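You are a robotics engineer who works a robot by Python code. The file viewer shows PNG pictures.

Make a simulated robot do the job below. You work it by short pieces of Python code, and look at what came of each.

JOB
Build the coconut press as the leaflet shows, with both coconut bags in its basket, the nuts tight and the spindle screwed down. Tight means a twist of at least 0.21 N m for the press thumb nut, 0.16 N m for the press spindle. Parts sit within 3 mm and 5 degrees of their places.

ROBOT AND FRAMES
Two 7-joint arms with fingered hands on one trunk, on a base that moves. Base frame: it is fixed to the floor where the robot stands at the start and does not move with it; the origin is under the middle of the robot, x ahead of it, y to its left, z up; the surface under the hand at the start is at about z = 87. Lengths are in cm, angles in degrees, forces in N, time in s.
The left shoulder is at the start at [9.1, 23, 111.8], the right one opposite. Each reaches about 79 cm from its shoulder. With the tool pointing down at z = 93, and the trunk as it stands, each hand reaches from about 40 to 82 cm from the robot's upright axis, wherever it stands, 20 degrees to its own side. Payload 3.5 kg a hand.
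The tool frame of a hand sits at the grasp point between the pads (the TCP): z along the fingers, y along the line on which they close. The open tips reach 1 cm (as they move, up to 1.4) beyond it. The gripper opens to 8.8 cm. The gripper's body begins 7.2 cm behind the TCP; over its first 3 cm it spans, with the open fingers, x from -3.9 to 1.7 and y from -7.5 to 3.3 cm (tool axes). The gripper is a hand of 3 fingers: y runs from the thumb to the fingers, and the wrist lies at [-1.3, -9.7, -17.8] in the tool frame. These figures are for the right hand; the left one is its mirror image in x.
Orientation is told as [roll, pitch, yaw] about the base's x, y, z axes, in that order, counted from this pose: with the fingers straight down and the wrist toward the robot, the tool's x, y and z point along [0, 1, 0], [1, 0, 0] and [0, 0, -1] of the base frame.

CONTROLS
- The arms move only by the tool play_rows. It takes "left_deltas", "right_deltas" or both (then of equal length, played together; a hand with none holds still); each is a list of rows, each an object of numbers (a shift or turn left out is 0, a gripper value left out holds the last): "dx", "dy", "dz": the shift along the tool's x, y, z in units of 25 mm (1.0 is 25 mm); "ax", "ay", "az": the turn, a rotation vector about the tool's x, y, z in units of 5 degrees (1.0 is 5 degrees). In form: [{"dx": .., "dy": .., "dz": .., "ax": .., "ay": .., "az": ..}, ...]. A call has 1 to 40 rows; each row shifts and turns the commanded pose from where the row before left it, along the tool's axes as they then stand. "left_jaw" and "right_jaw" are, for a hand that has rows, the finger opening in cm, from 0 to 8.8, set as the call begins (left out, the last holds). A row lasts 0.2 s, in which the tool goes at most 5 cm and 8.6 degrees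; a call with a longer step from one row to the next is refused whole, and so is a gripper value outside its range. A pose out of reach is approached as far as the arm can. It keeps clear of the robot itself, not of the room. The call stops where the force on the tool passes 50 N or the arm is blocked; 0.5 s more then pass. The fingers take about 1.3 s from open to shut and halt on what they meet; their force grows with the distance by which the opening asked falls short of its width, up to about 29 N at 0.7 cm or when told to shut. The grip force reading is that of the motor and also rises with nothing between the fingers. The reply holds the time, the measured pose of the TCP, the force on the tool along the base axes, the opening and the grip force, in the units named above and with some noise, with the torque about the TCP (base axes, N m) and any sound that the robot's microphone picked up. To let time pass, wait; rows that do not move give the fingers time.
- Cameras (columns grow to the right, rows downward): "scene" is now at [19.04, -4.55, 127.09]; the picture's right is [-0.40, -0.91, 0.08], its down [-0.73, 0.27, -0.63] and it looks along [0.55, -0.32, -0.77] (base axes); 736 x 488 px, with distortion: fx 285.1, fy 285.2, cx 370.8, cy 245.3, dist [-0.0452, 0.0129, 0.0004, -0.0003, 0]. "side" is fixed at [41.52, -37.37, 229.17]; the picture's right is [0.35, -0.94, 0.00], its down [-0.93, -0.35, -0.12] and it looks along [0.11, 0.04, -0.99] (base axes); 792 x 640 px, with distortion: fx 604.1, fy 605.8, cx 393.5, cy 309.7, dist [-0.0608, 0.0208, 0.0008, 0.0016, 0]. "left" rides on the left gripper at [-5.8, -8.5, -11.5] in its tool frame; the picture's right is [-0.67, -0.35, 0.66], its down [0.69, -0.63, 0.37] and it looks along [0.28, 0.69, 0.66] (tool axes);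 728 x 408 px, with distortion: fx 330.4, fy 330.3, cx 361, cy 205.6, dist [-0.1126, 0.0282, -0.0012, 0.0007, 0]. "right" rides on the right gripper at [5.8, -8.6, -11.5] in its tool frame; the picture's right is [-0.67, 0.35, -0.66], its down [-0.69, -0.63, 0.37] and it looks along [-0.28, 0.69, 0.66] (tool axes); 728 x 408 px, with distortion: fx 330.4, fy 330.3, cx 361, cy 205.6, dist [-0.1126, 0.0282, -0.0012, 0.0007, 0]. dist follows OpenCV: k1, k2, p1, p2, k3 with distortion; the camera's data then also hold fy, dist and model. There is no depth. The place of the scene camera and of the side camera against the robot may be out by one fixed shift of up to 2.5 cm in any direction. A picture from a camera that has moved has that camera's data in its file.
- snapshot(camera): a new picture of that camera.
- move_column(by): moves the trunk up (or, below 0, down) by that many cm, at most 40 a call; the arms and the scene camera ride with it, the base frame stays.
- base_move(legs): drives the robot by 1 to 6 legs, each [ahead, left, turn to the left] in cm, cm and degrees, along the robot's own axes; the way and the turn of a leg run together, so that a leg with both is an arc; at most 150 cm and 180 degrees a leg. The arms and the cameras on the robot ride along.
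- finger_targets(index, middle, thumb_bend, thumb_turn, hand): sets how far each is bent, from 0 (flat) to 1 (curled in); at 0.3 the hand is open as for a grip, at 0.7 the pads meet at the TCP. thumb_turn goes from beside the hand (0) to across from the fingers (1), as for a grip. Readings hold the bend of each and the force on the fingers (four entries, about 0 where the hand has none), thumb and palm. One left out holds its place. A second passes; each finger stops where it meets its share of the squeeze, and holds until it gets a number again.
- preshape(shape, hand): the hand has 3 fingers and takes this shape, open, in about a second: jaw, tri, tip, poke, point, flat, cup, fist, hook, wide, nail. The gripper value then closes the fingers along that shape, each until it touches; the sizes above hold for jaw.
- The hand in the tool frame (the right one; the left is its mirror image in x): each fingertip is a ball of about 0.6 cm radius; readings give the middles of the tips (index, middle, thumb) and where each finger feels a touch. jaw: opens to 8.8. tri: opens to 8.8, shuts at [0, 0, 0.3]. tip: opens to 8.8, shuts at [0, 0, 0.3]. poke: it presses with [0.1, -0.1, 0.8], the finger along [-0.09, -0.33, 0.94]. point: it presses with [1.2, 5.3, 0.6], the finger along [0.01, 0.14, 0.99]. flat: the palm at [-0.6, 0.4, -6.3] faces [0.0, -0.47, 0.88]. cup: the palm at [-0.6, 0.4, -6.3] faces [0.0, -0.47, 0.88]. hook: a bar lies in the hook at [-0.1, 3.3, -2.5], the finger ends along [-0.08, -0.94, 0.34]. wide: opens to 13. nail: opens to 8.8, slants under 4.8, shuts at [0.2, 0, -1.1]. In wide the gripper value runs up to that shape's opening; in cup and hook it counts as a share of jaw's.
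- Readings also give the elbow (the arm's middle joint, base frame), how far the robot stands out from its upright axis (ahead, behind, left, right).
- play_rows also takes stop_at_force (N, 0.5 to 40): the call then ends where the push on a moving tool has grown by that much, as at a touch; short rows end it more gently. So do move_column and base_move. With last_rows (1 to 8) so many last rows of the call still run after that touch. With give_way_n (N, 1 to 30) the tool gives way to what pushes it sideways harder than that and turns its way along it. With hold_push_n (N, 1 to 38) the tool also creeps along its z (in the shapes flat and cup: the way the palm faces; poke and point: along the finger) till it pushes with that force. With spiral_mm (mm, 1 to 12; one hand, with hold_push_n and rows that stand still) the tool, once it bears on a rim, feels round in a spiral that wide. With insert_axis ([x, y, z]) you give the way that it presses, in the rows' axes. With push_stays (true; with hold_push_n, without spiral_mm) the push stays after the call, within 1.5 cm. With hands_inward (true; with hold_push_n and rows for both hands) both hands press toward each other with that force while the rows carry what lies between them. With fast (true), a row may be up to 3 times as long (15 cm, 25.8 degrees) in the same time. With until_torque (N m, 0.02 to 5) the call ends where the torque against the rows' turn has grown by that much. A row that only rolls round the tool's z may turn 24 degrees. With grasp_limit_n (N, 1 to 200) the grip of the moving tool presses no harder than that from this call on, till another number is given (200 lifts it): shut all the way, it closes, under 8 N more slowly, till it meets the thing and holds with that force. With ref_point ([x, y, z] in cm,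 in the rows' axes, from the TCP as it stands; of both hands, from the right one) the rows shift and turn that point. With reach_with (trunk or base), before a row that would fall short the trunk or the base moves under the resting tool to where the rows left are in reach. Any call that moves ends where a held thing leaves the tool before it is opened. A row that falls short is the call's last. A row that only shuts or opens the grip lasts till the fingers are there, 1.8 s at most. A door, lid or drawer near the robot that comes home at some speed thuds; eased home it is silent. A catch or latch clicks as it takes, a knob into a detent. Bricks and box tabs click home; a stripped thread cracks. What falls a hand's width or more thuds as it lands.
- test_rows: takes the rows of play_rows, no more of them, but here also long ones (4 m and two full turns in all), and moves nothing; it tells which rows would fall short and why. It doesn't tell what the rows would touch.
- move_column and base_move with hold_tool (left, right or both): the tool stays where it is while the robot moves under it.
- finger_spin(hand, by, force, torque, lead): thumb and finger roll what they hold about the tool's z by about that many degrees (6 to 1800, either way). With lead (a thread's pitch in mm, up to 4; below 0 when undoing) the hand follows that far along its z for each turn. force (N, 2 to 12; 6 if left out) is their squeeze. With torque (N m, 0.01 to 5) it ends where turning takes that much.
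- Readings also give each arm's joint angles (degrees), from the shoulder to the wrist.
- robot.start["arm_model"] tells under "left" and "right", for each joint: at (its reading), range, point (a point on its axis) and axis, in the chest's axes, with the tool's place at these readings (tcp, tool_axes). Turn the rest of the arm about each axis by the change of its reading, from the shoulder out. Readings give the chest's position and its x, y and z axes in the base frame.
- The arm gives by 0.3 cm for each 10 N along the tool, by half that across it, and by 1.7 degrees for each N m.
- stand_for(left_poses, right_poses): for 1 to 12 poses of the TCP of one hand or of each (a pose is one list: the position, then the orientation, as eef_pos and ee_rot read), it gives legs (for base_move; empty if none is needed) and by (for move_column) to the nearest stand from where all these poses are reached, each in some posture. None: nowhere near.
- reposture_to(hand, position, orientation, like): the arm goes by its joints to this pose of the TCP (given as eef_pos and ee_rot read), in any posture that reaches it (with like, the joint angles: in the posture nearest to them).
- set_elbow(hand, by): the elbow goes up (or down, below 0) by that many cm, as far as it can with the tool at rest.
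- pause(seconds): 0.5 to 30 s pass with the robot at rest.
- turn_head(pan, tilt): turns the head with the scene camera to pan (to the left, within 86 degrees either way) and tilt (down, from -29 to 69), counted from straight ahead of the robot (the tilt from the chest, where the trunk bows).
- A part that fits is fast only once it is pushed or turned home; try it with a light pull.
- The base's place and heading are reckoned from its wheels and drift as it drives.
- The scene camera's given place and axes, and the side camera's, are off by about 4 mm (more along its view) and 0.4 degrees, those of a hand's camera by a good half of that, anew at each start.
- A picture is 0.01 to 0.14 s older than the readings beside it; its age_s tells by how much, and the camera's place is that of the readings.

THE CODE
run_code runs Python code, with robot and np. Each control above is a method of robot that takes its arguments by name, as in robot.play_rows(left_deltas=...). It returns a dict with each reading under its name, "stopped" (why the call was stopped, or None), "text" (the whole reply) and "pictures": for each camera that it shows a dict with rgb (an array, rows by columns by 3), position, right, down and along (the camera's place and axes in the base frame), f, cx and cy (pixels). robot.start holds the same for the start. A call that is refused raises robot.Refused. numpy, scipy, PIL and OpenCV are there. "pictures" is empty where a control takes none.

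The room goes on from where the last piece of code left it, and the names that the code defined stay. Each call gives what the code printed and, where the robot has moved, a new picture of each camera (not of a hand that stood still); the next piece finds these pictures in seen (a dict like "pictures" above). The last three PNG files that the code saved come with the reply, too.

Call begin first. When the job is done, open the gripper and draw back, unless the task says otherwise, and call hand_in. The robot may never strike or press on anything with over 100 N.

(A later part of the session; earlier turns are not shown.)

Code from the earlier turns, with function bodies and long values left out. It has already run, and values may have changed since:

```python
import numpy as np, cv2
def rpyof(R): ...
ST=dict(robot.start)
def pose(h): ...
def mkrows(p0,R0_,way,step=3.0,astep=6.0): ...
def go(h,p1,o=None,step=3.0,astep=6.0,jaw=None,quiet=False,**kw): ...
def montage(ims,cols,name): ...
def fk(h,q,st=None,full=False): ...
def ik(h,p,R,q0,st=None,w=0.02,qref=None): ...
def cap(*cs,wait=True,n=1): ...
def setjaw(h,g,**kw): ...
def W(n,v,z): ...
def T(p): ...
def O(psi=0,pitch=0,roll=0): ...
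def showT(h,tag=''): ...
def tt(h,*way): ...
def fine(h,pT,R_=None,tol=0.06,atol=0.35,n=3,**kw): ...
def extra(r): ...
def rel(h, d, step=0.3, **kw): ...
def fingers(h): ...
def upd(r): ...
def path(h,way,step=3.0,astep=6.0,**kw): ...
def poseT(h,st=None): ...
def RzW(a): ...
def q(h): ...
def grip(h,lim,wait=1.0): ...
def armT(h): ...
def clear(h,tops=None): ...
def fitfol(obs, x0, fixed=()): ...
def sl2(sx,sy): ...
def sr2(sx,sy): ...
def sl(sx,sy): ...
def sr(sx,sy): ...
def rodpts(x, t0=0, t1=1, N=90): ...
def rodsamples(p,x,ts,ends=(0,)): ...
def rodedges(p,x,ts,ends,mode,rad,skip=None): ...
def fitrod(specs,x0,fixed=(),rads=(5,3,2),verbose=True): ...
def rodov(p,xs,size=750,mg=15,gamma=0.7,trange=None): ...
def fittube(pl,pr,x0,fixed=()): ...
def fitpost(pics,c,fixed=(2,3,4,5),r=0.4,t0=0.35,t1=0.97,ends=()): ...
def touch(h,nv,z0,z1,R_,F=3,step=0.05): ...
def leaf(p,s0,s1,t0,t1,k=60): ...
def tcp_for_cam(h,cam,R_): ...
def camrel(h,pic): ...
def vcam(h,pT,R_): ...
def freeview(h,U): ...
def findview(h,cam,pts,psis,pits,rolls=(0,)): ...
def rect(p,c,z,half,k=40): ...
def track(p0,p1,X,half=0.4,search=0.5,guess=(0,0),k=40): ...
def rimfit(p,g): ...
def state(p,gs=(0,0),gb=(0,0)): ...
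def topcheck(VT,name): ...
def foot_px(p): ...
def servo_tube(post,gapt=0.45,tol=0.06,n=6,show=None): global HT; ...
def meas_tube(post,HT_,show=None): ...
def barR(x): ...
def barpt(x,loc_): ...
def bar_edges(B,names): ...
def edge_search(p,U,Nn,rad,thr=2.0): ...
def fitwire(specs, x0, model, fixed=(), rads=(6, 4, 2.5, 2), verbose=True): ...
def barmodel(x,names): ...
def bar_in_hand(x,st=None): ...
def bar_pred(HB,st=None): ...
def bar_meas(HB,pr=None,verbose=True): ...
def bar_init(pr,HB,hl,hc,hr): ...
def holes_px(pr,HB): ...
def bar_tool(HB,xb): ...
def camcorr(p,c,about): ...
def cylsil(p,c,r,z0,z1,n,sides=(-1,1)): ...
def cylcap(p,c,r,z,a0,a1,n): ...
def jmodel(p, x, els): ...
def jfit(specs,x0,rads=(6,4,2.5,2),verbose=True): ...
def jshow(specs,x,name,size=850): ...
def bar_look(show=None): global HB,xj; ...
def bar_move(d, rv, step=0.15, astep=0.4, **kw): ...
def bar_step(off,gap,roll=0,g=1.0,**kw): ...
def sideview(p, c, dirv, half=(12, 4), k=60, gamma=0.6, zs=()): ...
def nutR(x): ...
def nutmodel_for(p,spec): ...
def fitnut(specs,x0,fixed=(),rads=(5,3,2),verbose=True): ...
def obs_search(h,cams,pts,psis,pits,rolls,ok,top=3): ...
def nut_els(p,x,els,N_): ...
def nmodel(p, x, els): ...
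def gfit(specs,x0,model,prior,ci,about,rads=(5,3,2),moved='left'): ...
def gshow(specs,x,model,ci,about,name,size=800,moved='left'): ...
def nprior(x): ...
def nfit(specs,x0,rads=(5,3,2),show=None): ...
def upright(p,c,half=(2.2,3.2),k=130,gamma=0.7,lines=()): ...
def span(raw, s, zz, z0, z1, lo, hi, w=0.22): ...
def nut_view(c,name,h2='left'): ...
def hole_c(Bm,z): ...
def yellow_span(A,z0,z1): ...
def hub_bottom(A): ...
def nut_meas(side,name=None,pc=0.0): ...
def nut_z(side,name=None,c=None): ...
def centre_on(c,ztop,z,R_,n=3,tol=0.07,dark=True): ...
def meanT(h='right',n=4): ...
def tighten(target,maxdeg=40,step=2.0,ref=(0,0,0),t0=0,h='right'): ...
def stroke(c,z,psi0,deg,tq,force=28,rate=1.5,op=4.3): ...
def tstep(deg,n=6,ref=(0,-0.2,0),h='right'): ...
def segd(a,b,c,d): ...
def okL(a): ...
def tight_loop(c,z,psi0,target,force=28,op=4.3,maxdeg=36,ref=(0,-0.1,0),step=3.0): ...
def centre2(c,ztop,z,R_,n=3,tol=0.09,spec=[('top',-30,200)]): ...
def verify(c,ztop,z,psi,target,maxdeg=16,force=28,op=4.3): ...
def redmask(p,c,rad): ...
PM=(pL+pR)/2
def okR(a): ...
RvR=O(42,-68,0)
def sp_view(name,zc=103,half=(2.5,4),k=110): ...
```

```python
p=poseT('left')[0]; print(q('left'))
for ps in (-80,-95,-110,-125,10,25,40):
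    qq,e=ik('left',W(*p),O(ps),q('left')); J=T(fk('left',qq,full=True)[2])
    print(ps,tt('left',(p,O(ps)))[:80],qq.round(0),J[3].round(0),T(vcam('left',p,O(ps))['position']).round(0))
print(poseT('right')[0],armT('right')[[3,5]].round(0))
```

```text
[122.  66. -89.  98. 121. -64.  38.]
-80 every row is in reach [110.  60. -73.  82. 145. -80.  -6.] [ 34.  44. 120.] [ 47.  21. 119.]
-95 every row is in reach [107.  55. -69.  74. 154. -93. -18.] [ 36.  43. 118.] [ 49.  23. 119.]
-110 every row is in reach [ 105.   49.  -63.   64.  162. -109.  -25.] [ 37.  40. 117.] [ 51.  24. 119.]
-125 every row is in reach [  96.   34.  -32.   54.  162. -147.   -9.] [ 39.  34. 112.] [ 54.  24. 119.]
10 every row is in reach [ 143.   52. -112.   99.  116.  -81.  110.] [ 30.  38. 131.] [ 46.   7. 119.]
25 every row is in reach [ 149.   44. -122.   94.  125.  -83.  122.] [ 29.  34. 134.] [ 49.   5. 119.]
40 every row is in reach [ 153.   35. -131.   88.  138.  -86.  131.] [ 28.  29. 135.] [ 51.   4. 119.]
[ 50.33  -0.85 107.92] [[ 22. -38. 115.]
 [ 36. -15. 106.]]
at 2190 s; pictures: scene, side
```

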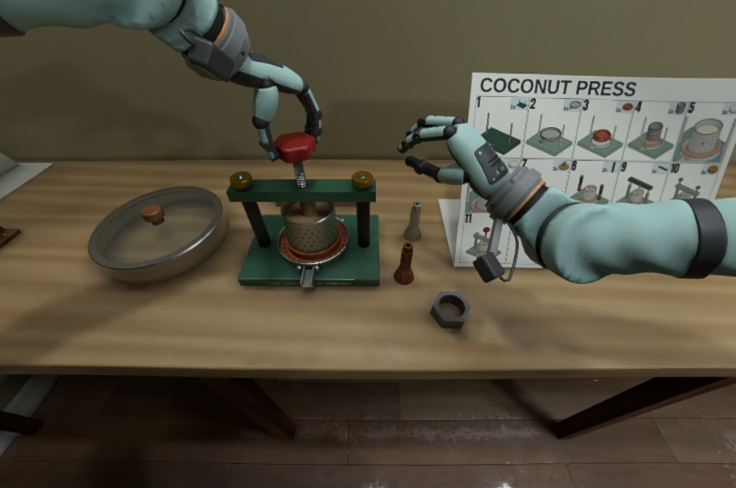

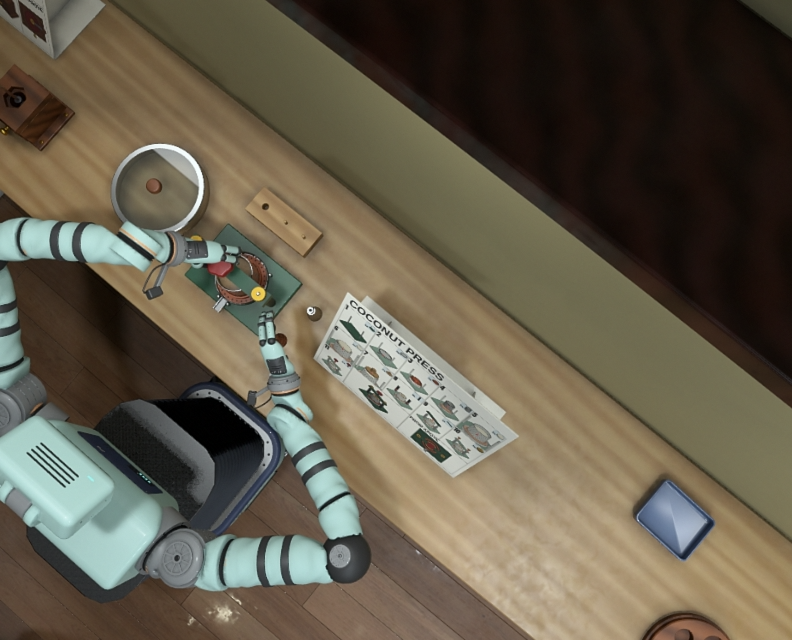

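```python
def knob_z(name=None,zc=103.5):
    pr=cap('right',n=3); A=upright(pr,[PM[0],PM[1],zc],half=(3.5,6),k=75,lines=(0,))
    im,raw,s,zz,dv=A; m=(np.abs(s)>0.9)&(np.abs(s)<1.3); c=raw[:,m].mean(1); red=c[:,0]/np.maximum(c[:,1],1)>1.4
    zt=zz[np.where(red)[0][0]]; gm=raw[:,np.abs(s)<0.2].mean(1)
    if name: montage([im],1,name)
    print('knob top edge',round(zt,2)); return zt,A
z0,_=knob_z()
for k in range(3):
    r=upd(robot.play_rows(left_deltas=[dict(az=0.5)]*8,hold_push_n=2.5,until_torque=0.12)); extra(r); F,Tq=meanT('left',n=2); print(poseT('left')[0],rpyof(poseT('left')[1]).round(1),F.round(1),Tq.round(2))
    if r['stopped']: break
    if np.linalg.norm(F[:2])>2.5: rel('left',(F[0]*0.025,F[1]*0.025,0),step=0.1)
z1,_=knob_z()
r=rel('left',(0,0,0.4),step=0.025,stop_at_force=5); print(meanT('left',n=3)[0].round(1))
z2,A=knob_z('sp_9.png'); fingers('left')
```

```text
knob top edge 109.06
[ 53.9   13.99 107.8 ] [  0.   0. -65.] [ 2.1 -0.1  1.7] [ 0.03 -0.02  0.02]
[ 53.89  13.95 107.78] [  0.1  -0.1 -84.8] [ 3.2 -1.8  2.2] [ 0.04 -0.03  0.03]
 left T [ 53.89  13.95 107.77] rot [  0.1  -0.1 -84.8] F [ 3.9 -1.9  2. ] Tq [ 0.04 -0.03  0.04] gap 4.52 gf 15.4 elb [ 34.  44. 120.] stop None
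[ 54.    13.88 107.68] [  -0.2    0.  -105. ] [ 3.  -3.6  1. ] [ 0.01 -0.01  0.05]
 left T [ 54.    13.84 107.65] rot [  -0.1   -0.1 -105. ] F [ 3.5 -2.1  2.9] Tq [ 0.03 -0.02 -0.02] gap 4.52 gf 16.4 elb [ 36.  41. 118.] stop None
knob top edge 108.83
  >> stopped in row 3 (left hand): the force on the tool changed by as much as was asked; the commanded pose now lies on the row's line, as far along as the tool got
 left T [ 54.22  13.7  107.88] rot [  -0.1    0.  -105. ] F [ 1.3 -2.1  1.9] Tq [-0.   -0.02  0.02] gap 4.52 gf 16.3 elb [ 37.  41. 118.] stop stopped in row 3 (left hand): the force on the tool changed by as much as was asked; the commanded pose now lies on the row's line, as far along as the tool got
[ 1.2 -2.1  2. ]
knob top edge 108.66
   gap 4.52 gf 15.9 ff [8.6, 8.0, 0.0, 0.0, 14.4, 0.1] tips [[-0.74, 3.02, 0.3], [0.75, 2.84, 0.29], [0.14, -2.96, 0.18]] touch [[-0.68, 2.73, 0.34], [0.62, 2.6, 0.3], [-0.04, -2.54, 0.33]]
at 2204 s; pictures: scene, left, side, sp_9.png
```

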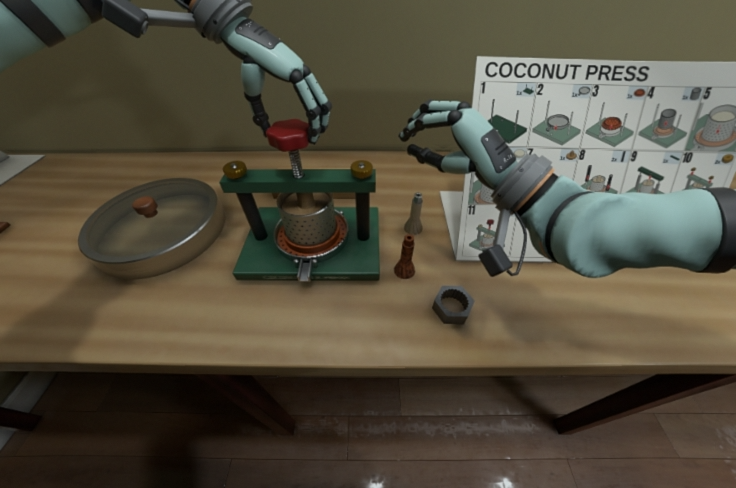

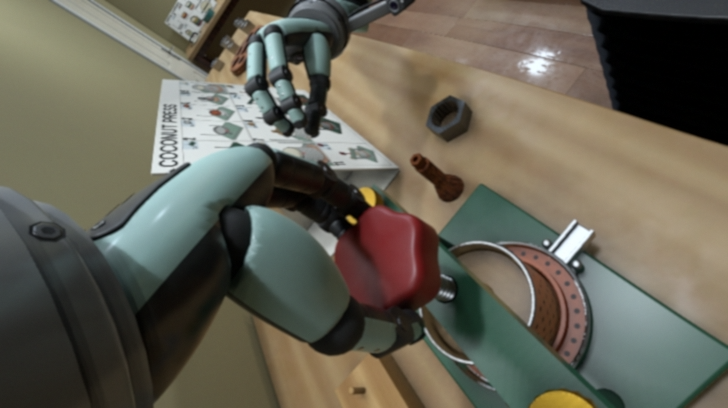

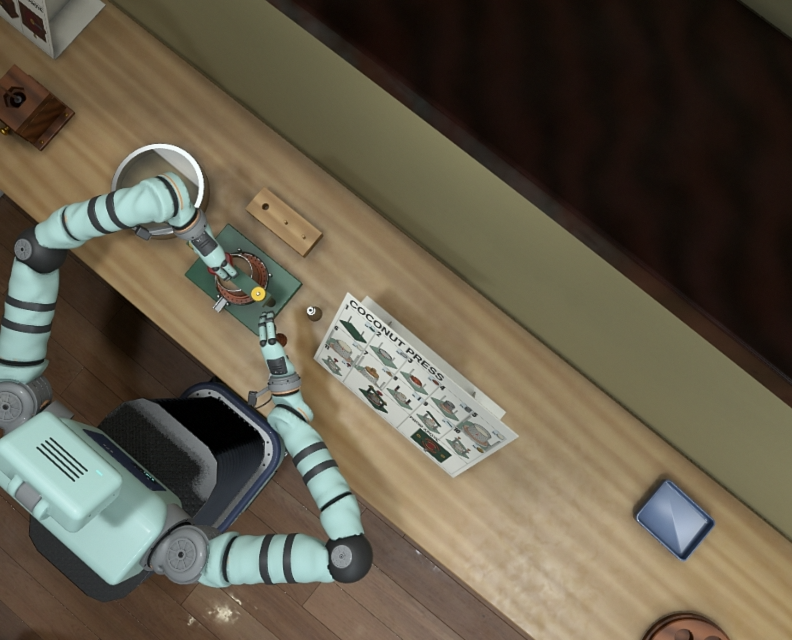

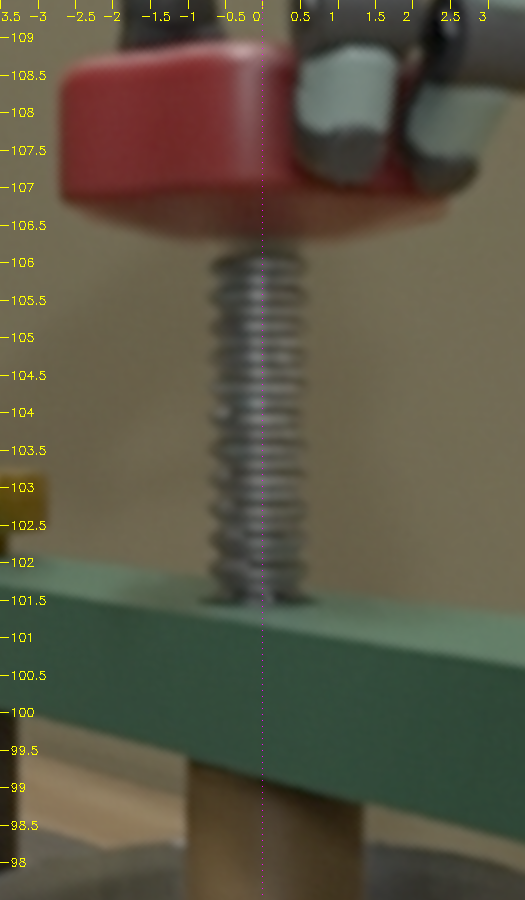

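```python
r=rel('left',(0.02,-0.04,0.15),step=0.025,stop_at_force=6); print(meanT('left',n=3)[0].round(1))
if ST['left_ft_force'][2]>-3.5:
    r=rel('left',(0,0,0.15),step=0.025,stop_at_force=5); print(meanT('left',n=3)[0].round(1))
z2,A=knob_z('sp_10.png'); fingers('left')
```

```text
left T [ 54.24  13.71 107.92] rot [  -0.2    0.  -105. ] F [ 2.  -2.  -1.6] Tq [-0.01 -0.03  0.02] gap 4.52 gf 15.0 elb [ 37.  41. 116.] stop None
[ 1.2 -2.2 -1. ]
 left T [ 54.03  13.83 107.71] rot [  -0.3    0.  -105.2] F [ 0.8 -2.5 -3.7] Tq [-0.01 -0.01  0.  ] gap 4.52 gf 15.8 elb [ 37.  41. 116.] stop None
[ 1.9 -2.1 -3.4]
knob top edge 108.65
   gap 4.52 gf 15.5 ff [8.8, 7.4, 0.1, 0.0, 14.1, 0.0] tips [[-0.74, 3.02, 0.3], [0.76, 2.93, 0.34], [0.02, -2.98, 0.19]] touch [[-0.7, 2.81, 0.38], [0.73, 2.63, 0.37], [-0.1, -2.58, 0.17]]
at 2211 s; pictures: scene, side, sp_10.png
```

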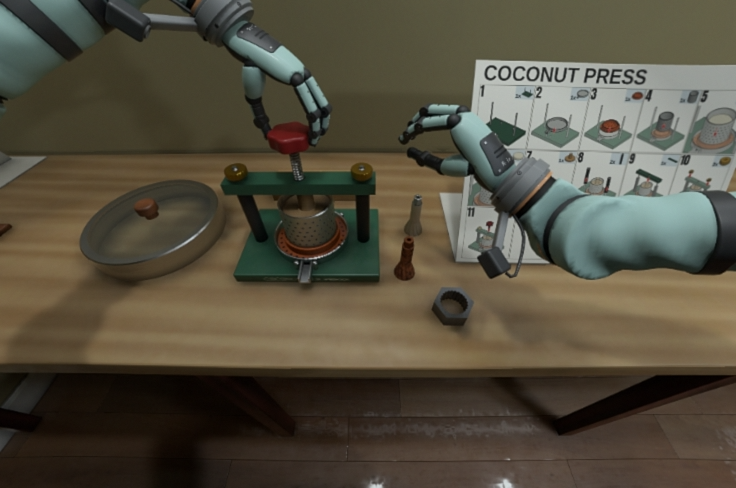

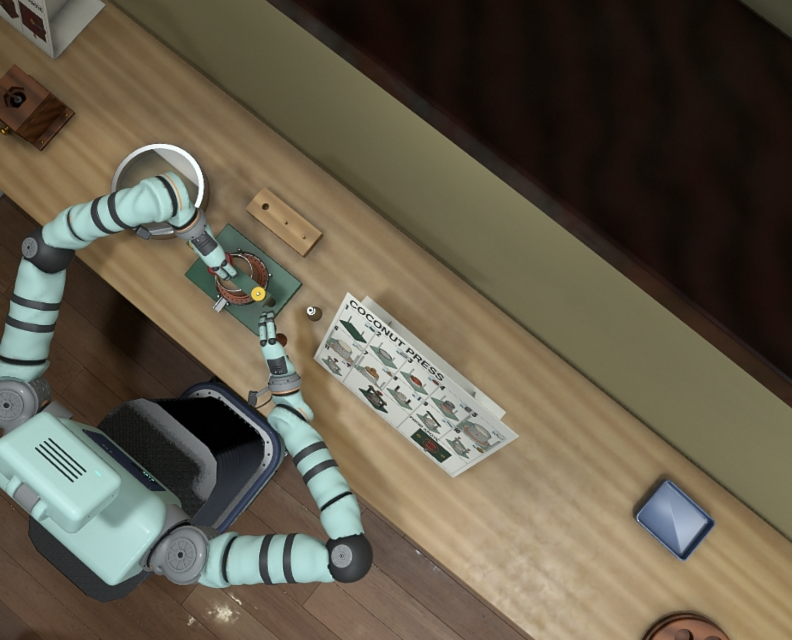

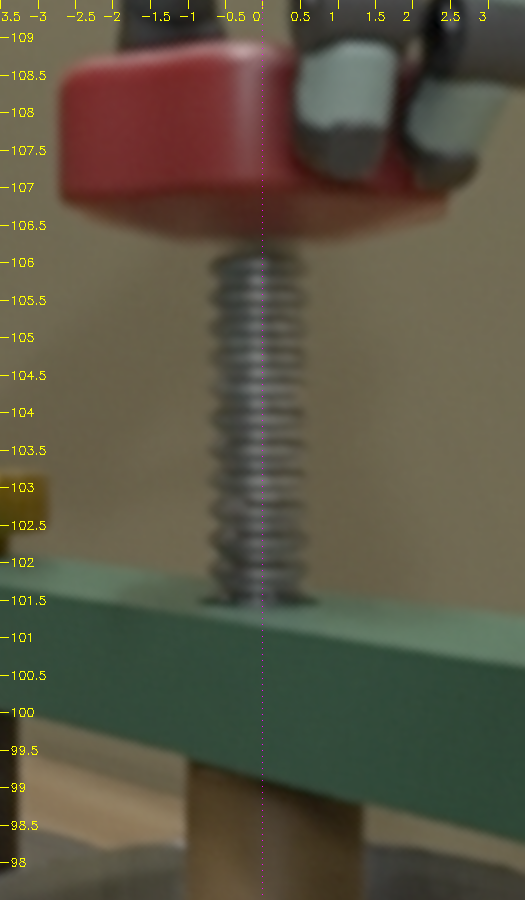

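```python
rel('left',(0,0,-0.1),step=0.05)
setjaw('left',5.3); upd(robot.pause(seconds=0.8)); fingers('left'); knob_z()
setjaw('left',6.8)
aR2=tcp_for_cam('right',(34.5,-7,99.75),RvR); print(aR2,tt('right',(aR2+[0,0,4],RvR),(aR2,RvR)))
path('right',[(aR2+[0,0,4],RvR),(aR2,RvR)],step=0.8,astep=3,stop_at_force=6); print(armT('right')[[3,5]].round(0))
def gap_view(name=None):
    pr=cap('right',n=4); A=upright(pr,[PM[0],PM[1],103],half=(5,6.5),k=70,lines=(0,))
    if name: montage([A[0]],1,name)
    return A
A=gap_view('sp_11.png')
```

```text
left T [ 54.03  13.83 107.7 ] rot [  -0.3    0.  -105.2] F [ 1.1 -1.7 -1.6] Tq [ 0.    0.02 -0.03] gap 4.52 gf 16.3 elb [ 37.  41. 116.] stop None
   gap 5.39 gf 0.1 ff [0.4, 0.1, 0.0, 0.1, 0.0, 0.0] tips [[-0.66, 3.28, 0.27], [0.8, 3.35, 0.34], [-0.06, -3.37, 0.26]] touch [[-0.72, 2.79, 0.42], None, None]
knob top edge 108.66
[ 48.7   -2.02 103.42] every row is in reach
 right T [ 48.73  -2.01 103.44] rot [  0.1 -68.1  41.7] F [-0.6 -0.1  0.1] Tq [ 0.02  0.04 -0.01] gap 0.71 gf 0.1 elb [ 21. -40. 112.] stop None
[[ 22. -40. 112.]
 [ 34. -16. 101.]]
at 2218 s; pictures: scene, right, left, side, sp_11.png
```

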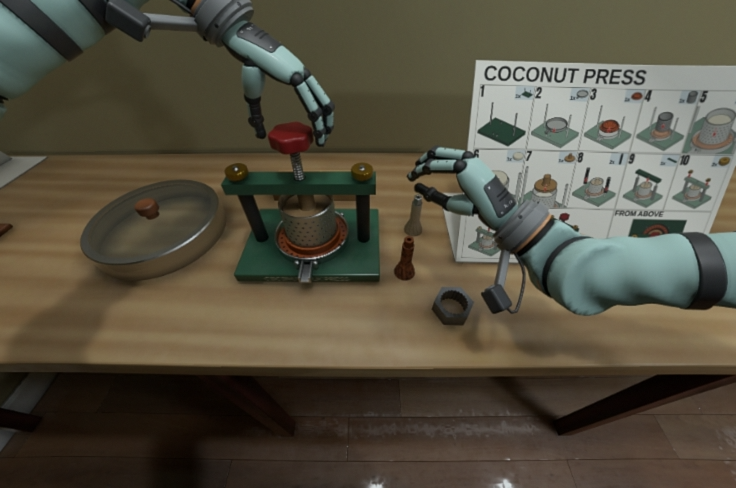

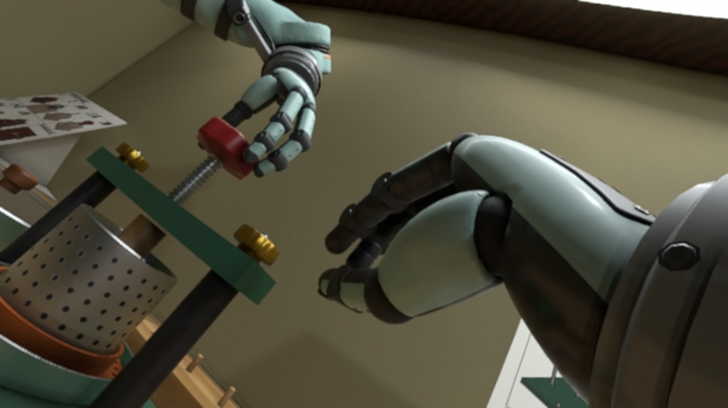

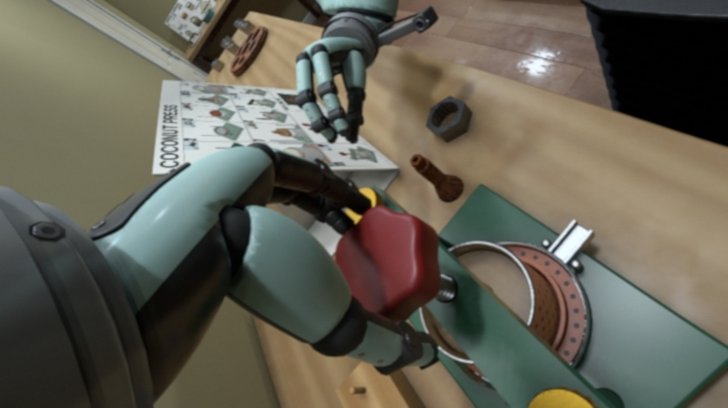

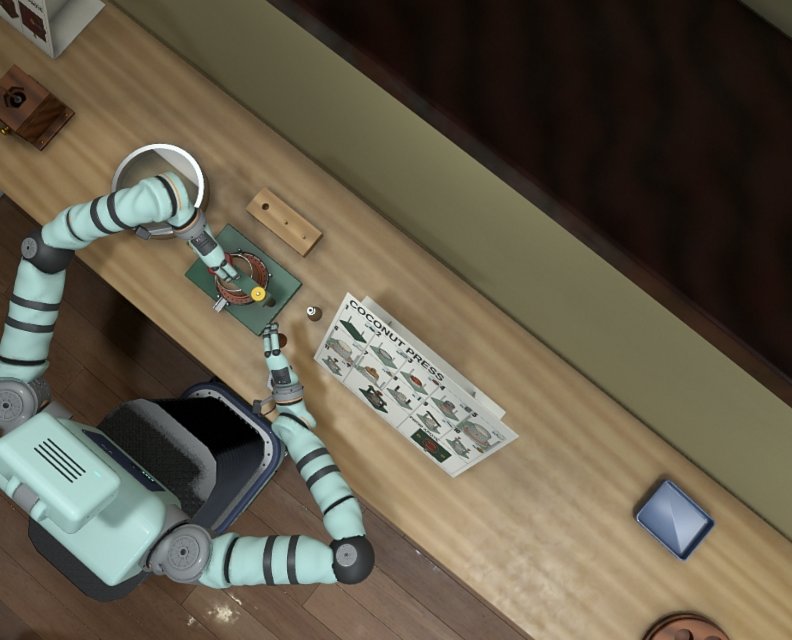

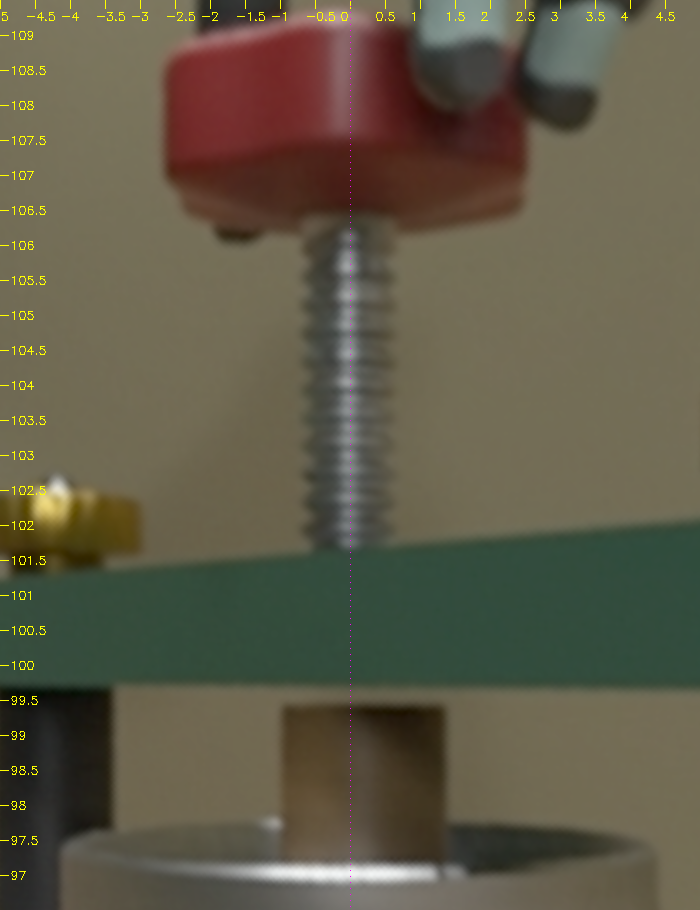

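```python
showT('left'); showT('right')
```

```text
 left T [ 54.15  13.93 107.94] rot [  -0.1    0.  -105.1] F [ 0.3  0.4 -0.6] Tq [0.01 0.   0.01] gap 6.83 gf 0.0 elb [ 37.  41. 116.] stop None
 right T [ 48.73  -2.01 103.45] rot [  0.2 -67.9  41.6] F [-0.1 -0.7 -0.8] Tq [-0.03 -0.01 -0.01] gap 0.71 gf 0.1 elb [ 21. -40. 112.] stop None
at 2218 s; pictures: none, as the robot has not moved
```

```python
A=gap_view('sp_12.png')
for c in ['scene','left']:
    p=cap(c,n=2)
    from PIL import Image
    Image.fromarray(p['rgb']).save('now_%s_12.png'%c)
print(armT('left')); print(q('left'))
```

```text
[[  6.02  25.97 107.76]
 [  8.97  31.73 109.65]
 [ 17.15  35.21 111.25]
 [ 37.17  40.73 115.88]
 [ 45.08  36.43 119.21]
 [ 57.46  23.08 125.98]
 [ 56.6   19.87 121.6 ]]
[ 105.   51.  -59.   68.  158. -108.  -18.]
at 2219 s; pictures: scene, side, sp_12.png, now_scene_12.png, now_left_12.png
```

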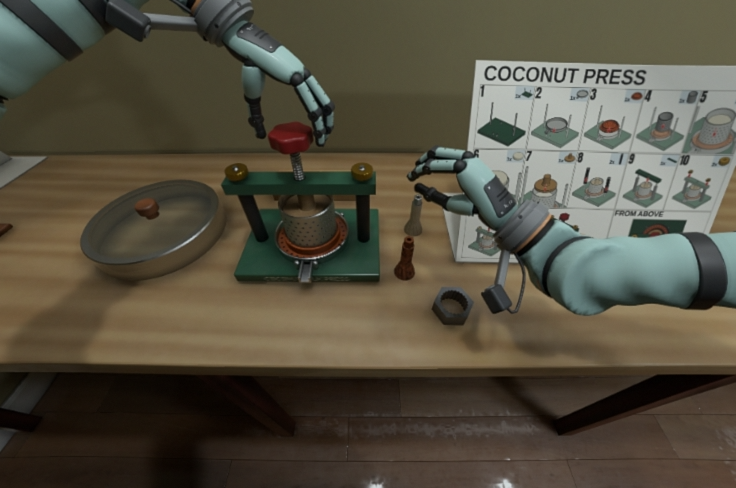

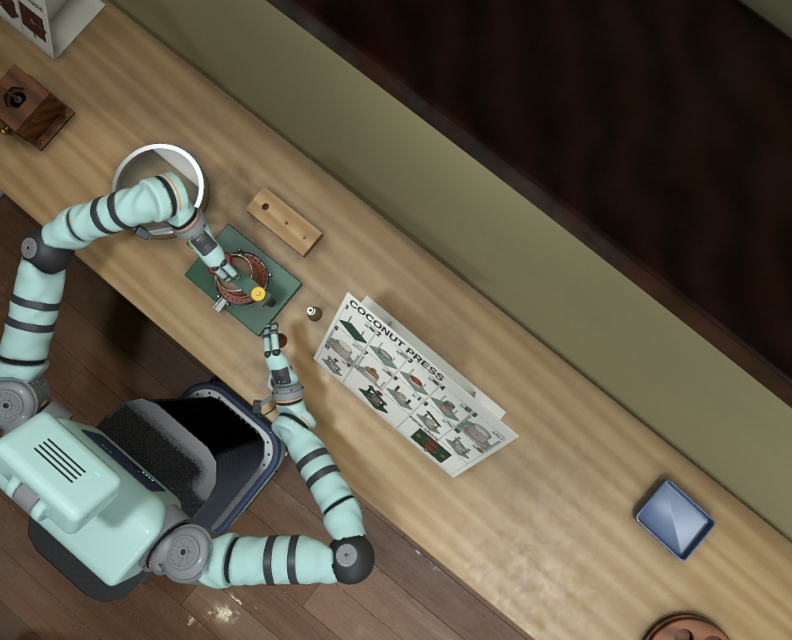

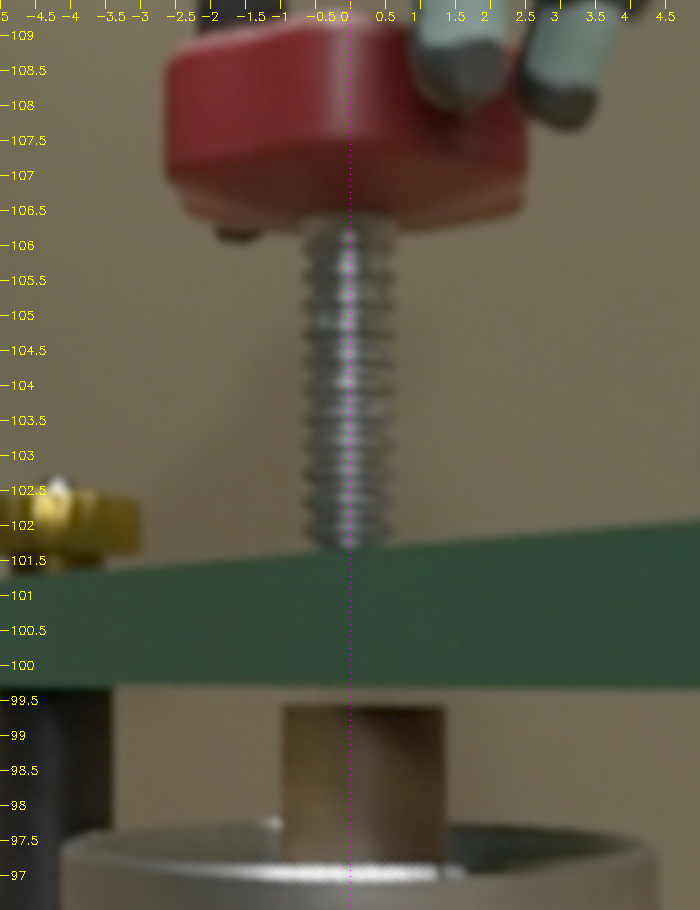

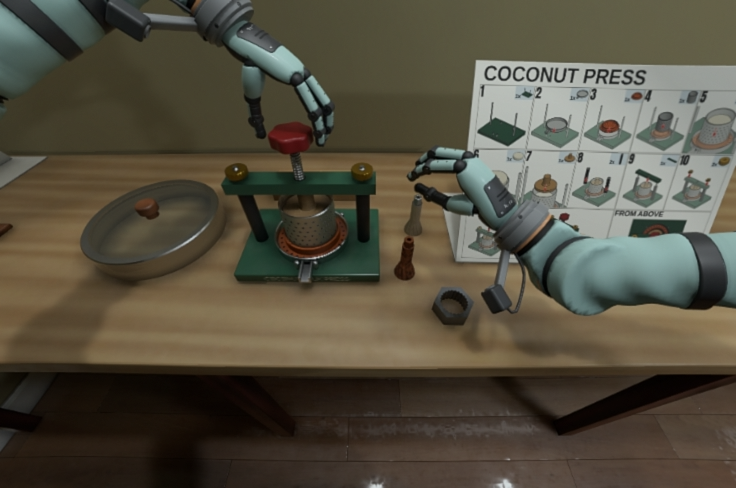

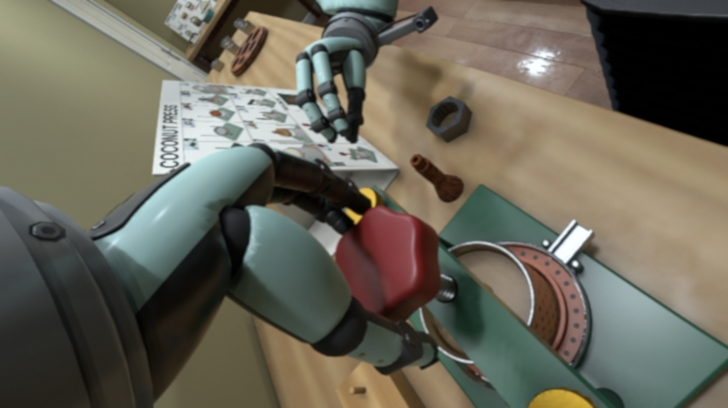

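```python
setjaw('left',7.4); upd(robot.pause(seconds=0.5))
r=path('left',[((53.9,13.9,107.75),O(-45)),((53.65,13.9,107.75),O(15))],step=1,astep=12)
fine('left',(53.62,13.88,107.75),O(15))
F0,T0=meanT('left',3); print('free',F0.round(2),T0.round(3))
grip('left',5)
F,Tq=meanT('left',3); print('held',(F-F0).round(2),(Tq-T0).round(3))
print(q('left'))
```

```text
left T [ 53.6   13.89 107.67] rot [-0.2 -0.1 15.1] F [-0.1  0.1 -0.3] Tq [ 0.01  0.   -0.01] gap 7.44 gf 0.1 elb [ 32.  39. 127.] stop None
 left T [ 53.66  13.81 107.75] rot [ 0.1  0.4 14.9] F [0.  0.3 0.2] Tq [ 0.01  0.01 -0.01] gap 7.44 gf 0.1 elb [ 32.  39. 128.] stop None
free [ 0.32 -0.11 -0.1 ] [ 0.01 -0.02 -0.02]
 left T [ 53.7   13.86 107.7 ] rot [ 0.1  0.5 15. ] F [1.1 0.6 0.3] Tq [-0.02  0.02  0.03] gap 5.06 gf 4.9 elb [ 33.  39. 127.] stop None
   gap 5.06 gf 4.9 ff [2.1, 2.1, 0.0, 0.0, 3.7, 0.0] tips [[-0.85, 3.21, 0.22], [0.68, 3.15, 0.34], [0.05, -3.13, 0.32]] touch [[-0.71, 2.69, 0.41], [0.64, 2.74, 0.48], [-0.05, -2.68, 0.33]]
held [0.43 0.49 0.57] [-0.03  0.02  0.03]
[ 133.   54.  -96.   99.  117. -100.  122.]
at 2231 s; pictures: scene, left, side
```

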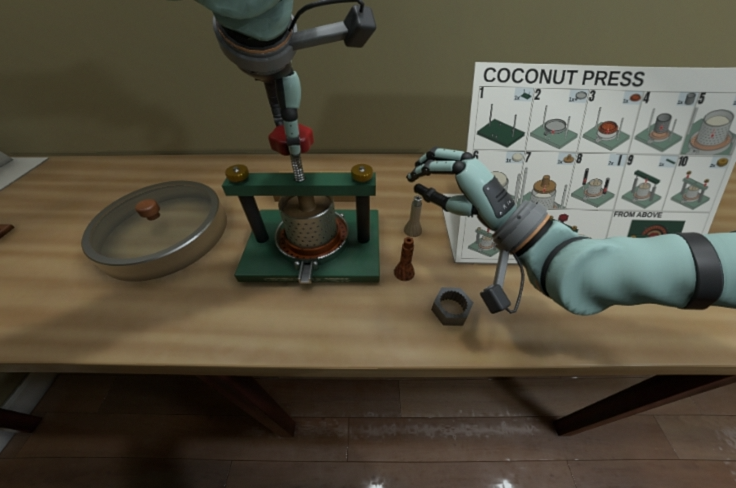

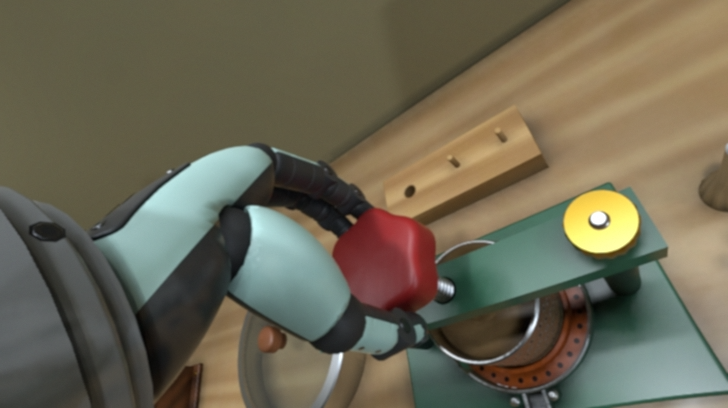

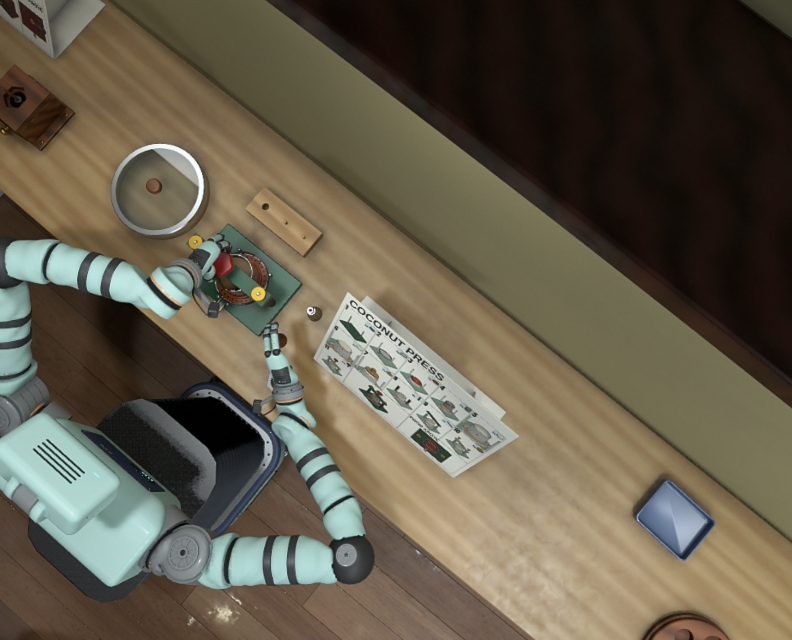

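```python
NEU={25:(53.70,13.85),15:(53.72,13.88),-15:(53.80,13.95),-45:(53.90,13.95),-75:(54.02,13.85),-95:(54.10,13.75),-105:(54.15,13.7)}
def neu(y):
    ks=sorted(NEU); return np.array([np.interp(y,ks,[NEU[k][0] for k in ks]),np.interp(y,ks,[NEU[k][1] for k in ks])])
SPZ=107.72; SPTOT=60.0
def qpath(h,way,step,astep,**kw):
    p,R=pose(h);rows=mkrows(p,R,[(W(*w[0]),w[1]) for w in way],step,astep)
    r=upd(robot.play_rows(**{h+'_deltas':rows},**kw)); 
    ex=[l for l in r['text'].split('\n') if any(w in l.lower() for w in('sound','crack','click','thud'))]
    if ex or r['stopped']: print('   !!',r['stopped'],ex)
    return r
def turn_chunks(yaws,ut=0.12,nm=2,fmax=7):
    global SPZ,SPTOT
    for y in yaws:
        y0=rpyof(poseT('left')[1])[2]
        z1=SPZ-0.4*(y0-y)/360
        r=qpath('left',[((*neu(y),z1),O(y))],1,6,until_torque=ut)
        y1=rpyof(poseT('left')[1])[2]; SPZ-=0.4*(y0-y1)/360; SPTOT+=y0-y1
        F,Tq=meanT('left',nm)
        print('yaw %.1f'%y1,poseT('left')[0].round(2),'F',F.round(1),'Tq',Tq.round(3),'gap',ST['left_finger_gap'],'tot %.0f'%SPTOT)
        if r['stopped'] or np.linalg.norm(F[:2])>fmax or abs(Tq[2])>0.1: return False
    return True
setjaw('left',0,grasp_limit_n=9); upd(robot.pause(seconds=0.5)); fingers('left')
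ok=turn_chunks([-15,-45,-75,-95]); print(ok); fingers('left')
knob_z('sp_13.png')
```

```text
gap 4.91 gf 8.3 ff [4.3, 4.2, 0.0, 0.0, 7.7, 0.1] tips [[-0.68, 3.05, 0.4], [0.72, 3.09, 0.23], [0.05, -3.13, 0.32]] touch [[-0.75, 2.7, 0.4], [0.62, 2.55, 0.45], [-0.15, -2.66, 0.28]]
yaw -14.9 [ 53.67  13.93 107.66] F [-0.2 -0.7  0.8] Tq [-0.01  0.01  0.  ] gap 4.76 tot 90
yaw -45.3 [ 54.05  13.96 107.66] F [-3.5  0.5 -0.6] Tq [0.01 0.04 0.03] gap 4.76 tot 120
yaw -75.0 [ 53.9   13.91 107.52] F [-0.5  0.4  0.7] Tq [0.05 0.02 0.03] gap 4.76 tot 150
yaw -95.1 [ 54.1   13.78 107.75] F [-4.   1.9  0.4] Tq [0.01 0.02 0.06] gap 4.72 tot 170
True
   gap 4.72 gf 8.8 ff [3.9, 2.7, 0.0, 0.0, 8.1, 0.0] tips [[-0.83, 3.16, 0.32], [0.68, 2.89, 0.38], [-0.08, -3.1, 0.12]] touch [[-0.77, 2.68, 0.34], [0.51, 2.5, 0.31], [-0.14, -2.75, 0.27]]
knob top edge 109.09
at 2242 s; pictures: scene, left, side, sp_13.png
```

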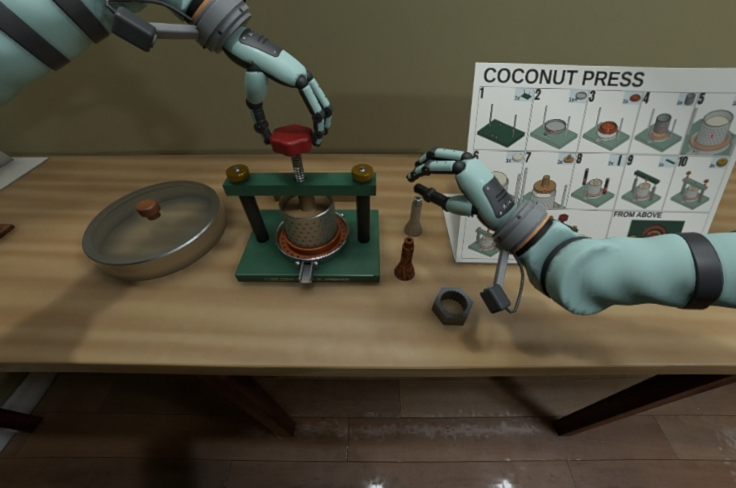

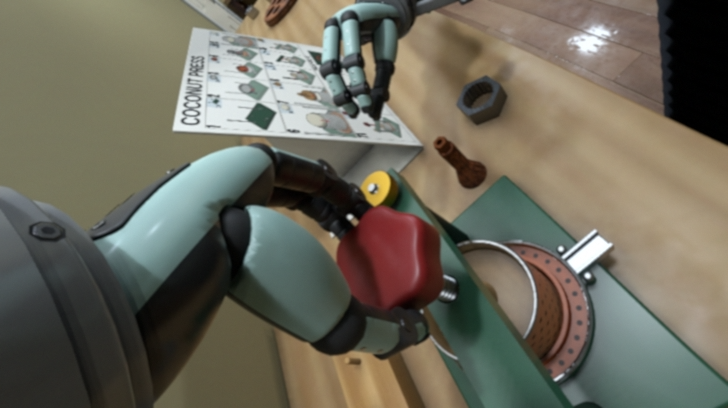

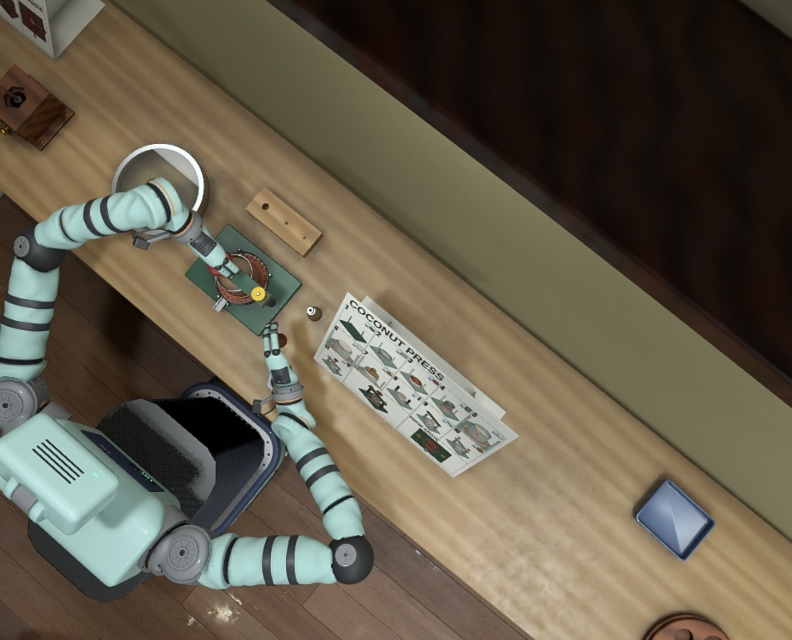

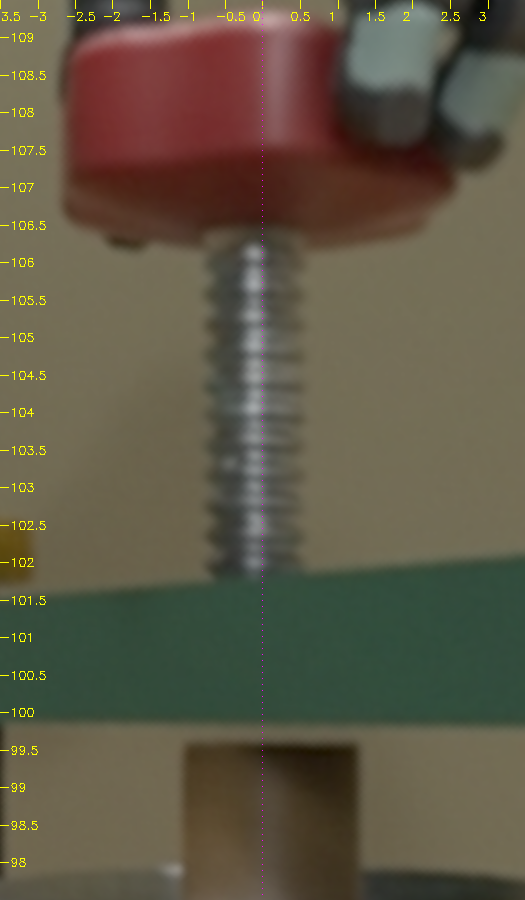

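```python
NEU={35:(53.68,13.85),15:(53.72,13.88),-15:(53.72,13.92),-45:(53.80,13.95),-75:(53.90,13.90),-95:(53.95,13.85)}
def bar_knob(name=None):
    pr=cap('right',n=3); A=upright(pr,[PM[0],PM[1],103.0],half=(3.5,7),k=70,lines=(0,))
    im,raw,s,zz,dv=A
    raw=raw.astype(float)
    m=(s>-2.0)&(s<-1.5); c=raw[:,m].mean(1)
    green=(c[:,1]>c[:,0]*1.15)
    zb=zz[np.where(green)[0][-1]]
    m2=(s>-1.3)&(s<-0.9); c2=raw[:,m2].mean(1); red=c2[:,0]/np.maximum(c2[:,1],1)>1.4
    zl=zz[np.where(red&(zz>102))[0][-1]]
    # follower top: dark/brown column under bar
    m3=(s>0.6)&(s<1.0); c3=raw[:,m3].mean(1); br=(c3[:,0]/np.maximum(c3[:,2],1)>1.55)&(zz<zb)
    zf=zz[np.where(br)[0][0]] if br.any() else np.nan
    if name: montage([im],1,name)
    print('bar under %.2f knob low %.2f diff %.2f follower gap %.2f'%(zb,zl,zl-zb,zb-zf)); return A
def stroke(y0=30,yaws=(0,-30,-60,-90),lim=9,ut=0.12,nm=1):
    setjaw('left',7.2); upd(robot.pause(seconds=0.5))
    qpath('left',[((*neu(-30),SPZ),O(-30)),((*neu(y0),SPZ),O(y0))],1,12)
    go('left',W(*neu(y0),SPZ),O(y0),quiet=True)
    setjaw('left',0,grasp_limit_n=lim); upd(robot.pause(seconds=0.7))
    F,Tq=meanT('left',1)
    print('grip',poseT('left')[0].round(2),'F',F.round(1),'Tq',Tq.round(3),'gap',ST['left_finger_gap'],ST['left_finger_force'])
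    if np.linalg.norm(F[:2])>7: return False
    return turn_chunks(yaws,ut=ut,nm=nm)
bar_knob()
for i in range(3):
    ok=stroke(); bar_knob()
    if not ok: break
print(ok,SPZ,SPTOT,q('left'))
bar_knob('sp_14.png');
```

```text
bar under 99.89 knob low 106.29 diff 6.40 follower gap 0.24
grip [ 53.66  14.01 107.42] F [1.4 0.3 0.1] Tq [ 0.01 -0.06  0.02] gap 4.92 9.1
yaw -0.2 [ 53.72  14.   107.61] F [ 1.1  3.  -1.7] Tq [-0.02 -0.04  0.04] gap 4.92 tot 200
yaw -29.7 [ 53.82  13.8  107.49] F [ 1.7  2.  -0.1] Tq [-0.04 -0.02 -0.01] gap 4.87 tot 230
yaw -60.2 [ 53.87  13.82 107.49] F [ 1.4 -0.2  0.6] Tq [0.02 0.03 0.02] gap 4.86 tot 260
yaw -89.9 [ 53.85  13.78 107.46] F [ 2. -1.  1.] Tq [-0.06  0.    0.01] gap 4.85 tot 290
bar under 99.96 knob low 106.26 diff 6.30 follower gap 0.26
grip [ 53.77  13.84 107.44] F [ 1.6  0.3 -0.6] Tq [-0.01 -0.03 -0.03] gap 4.88 9.3
yaw 0.1 [ 53.7   13.92 107.4 ] F [ 2.8 -0.  -0.1] Tq [ 0.04 -0.04  0.03] gap 4.85 tot 320
yaw -30.2 [ 53.72  13.88 107.39] F [-0.8 -1.4 -0.1] Tq [-0.03 -0.01  0.04] gap 4.85 tot 350
yaw -60.0 [ 53.86  13.93 107.48] F [-3.  -2.8  0.2] Tq [-0.04 -0.02  0.02] gap 4.84 tot 380
yaw -90.1 [ 53.84  13.89 107.43] F [-1.3 -0.8  0.6] Tq [0.02 0.03 0.01] gap 4.84 tot 410
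bar under 99.96 knob low 106.13 diff 6.17 follower gap 0.23
grip [ 53.65  13.89 107.26] F [1.5 1.8 0.5] Tq [-0.   -0.06 -0.02] gap 4.89 9.3
yaw 0.2 [ 53.67  13.91 107.26] F [ 2.3  0.3 -1.4] Tq [-0.02 -0.02  0.05] gap 4.81 tot 440
yaw -30.3 [ 53.82  13.86 107.29] F [-0.5 -2.3 -2. ] Tq [-0.02  0.03  0.06] gap 4.81 tot 470
yaw -60.3 [ 53.82  13.86 107.26] F [-1.1 -3.4 -0.3] Tq [-0.02  0.    0.02] gap 4.81 tot 501
yaw -89.9 [ 53.83  13.85 107.12] F [-1.1 -1.6  1. ] Tq [-0.04 -0.01  0.02] gap 4.82 tot 530
bar under 99.94 knob low 106.00 diff 6.06 follower gap 0.24
True 107.19733333333332 530.4 [106.  57. -60.  79. 148. -94.  -7.]
bar under 99.96 knob low 106.01 diff 6.06 follower gap 0.24
at 2291 s; pictures: scene, left, side, sp_14.png
```

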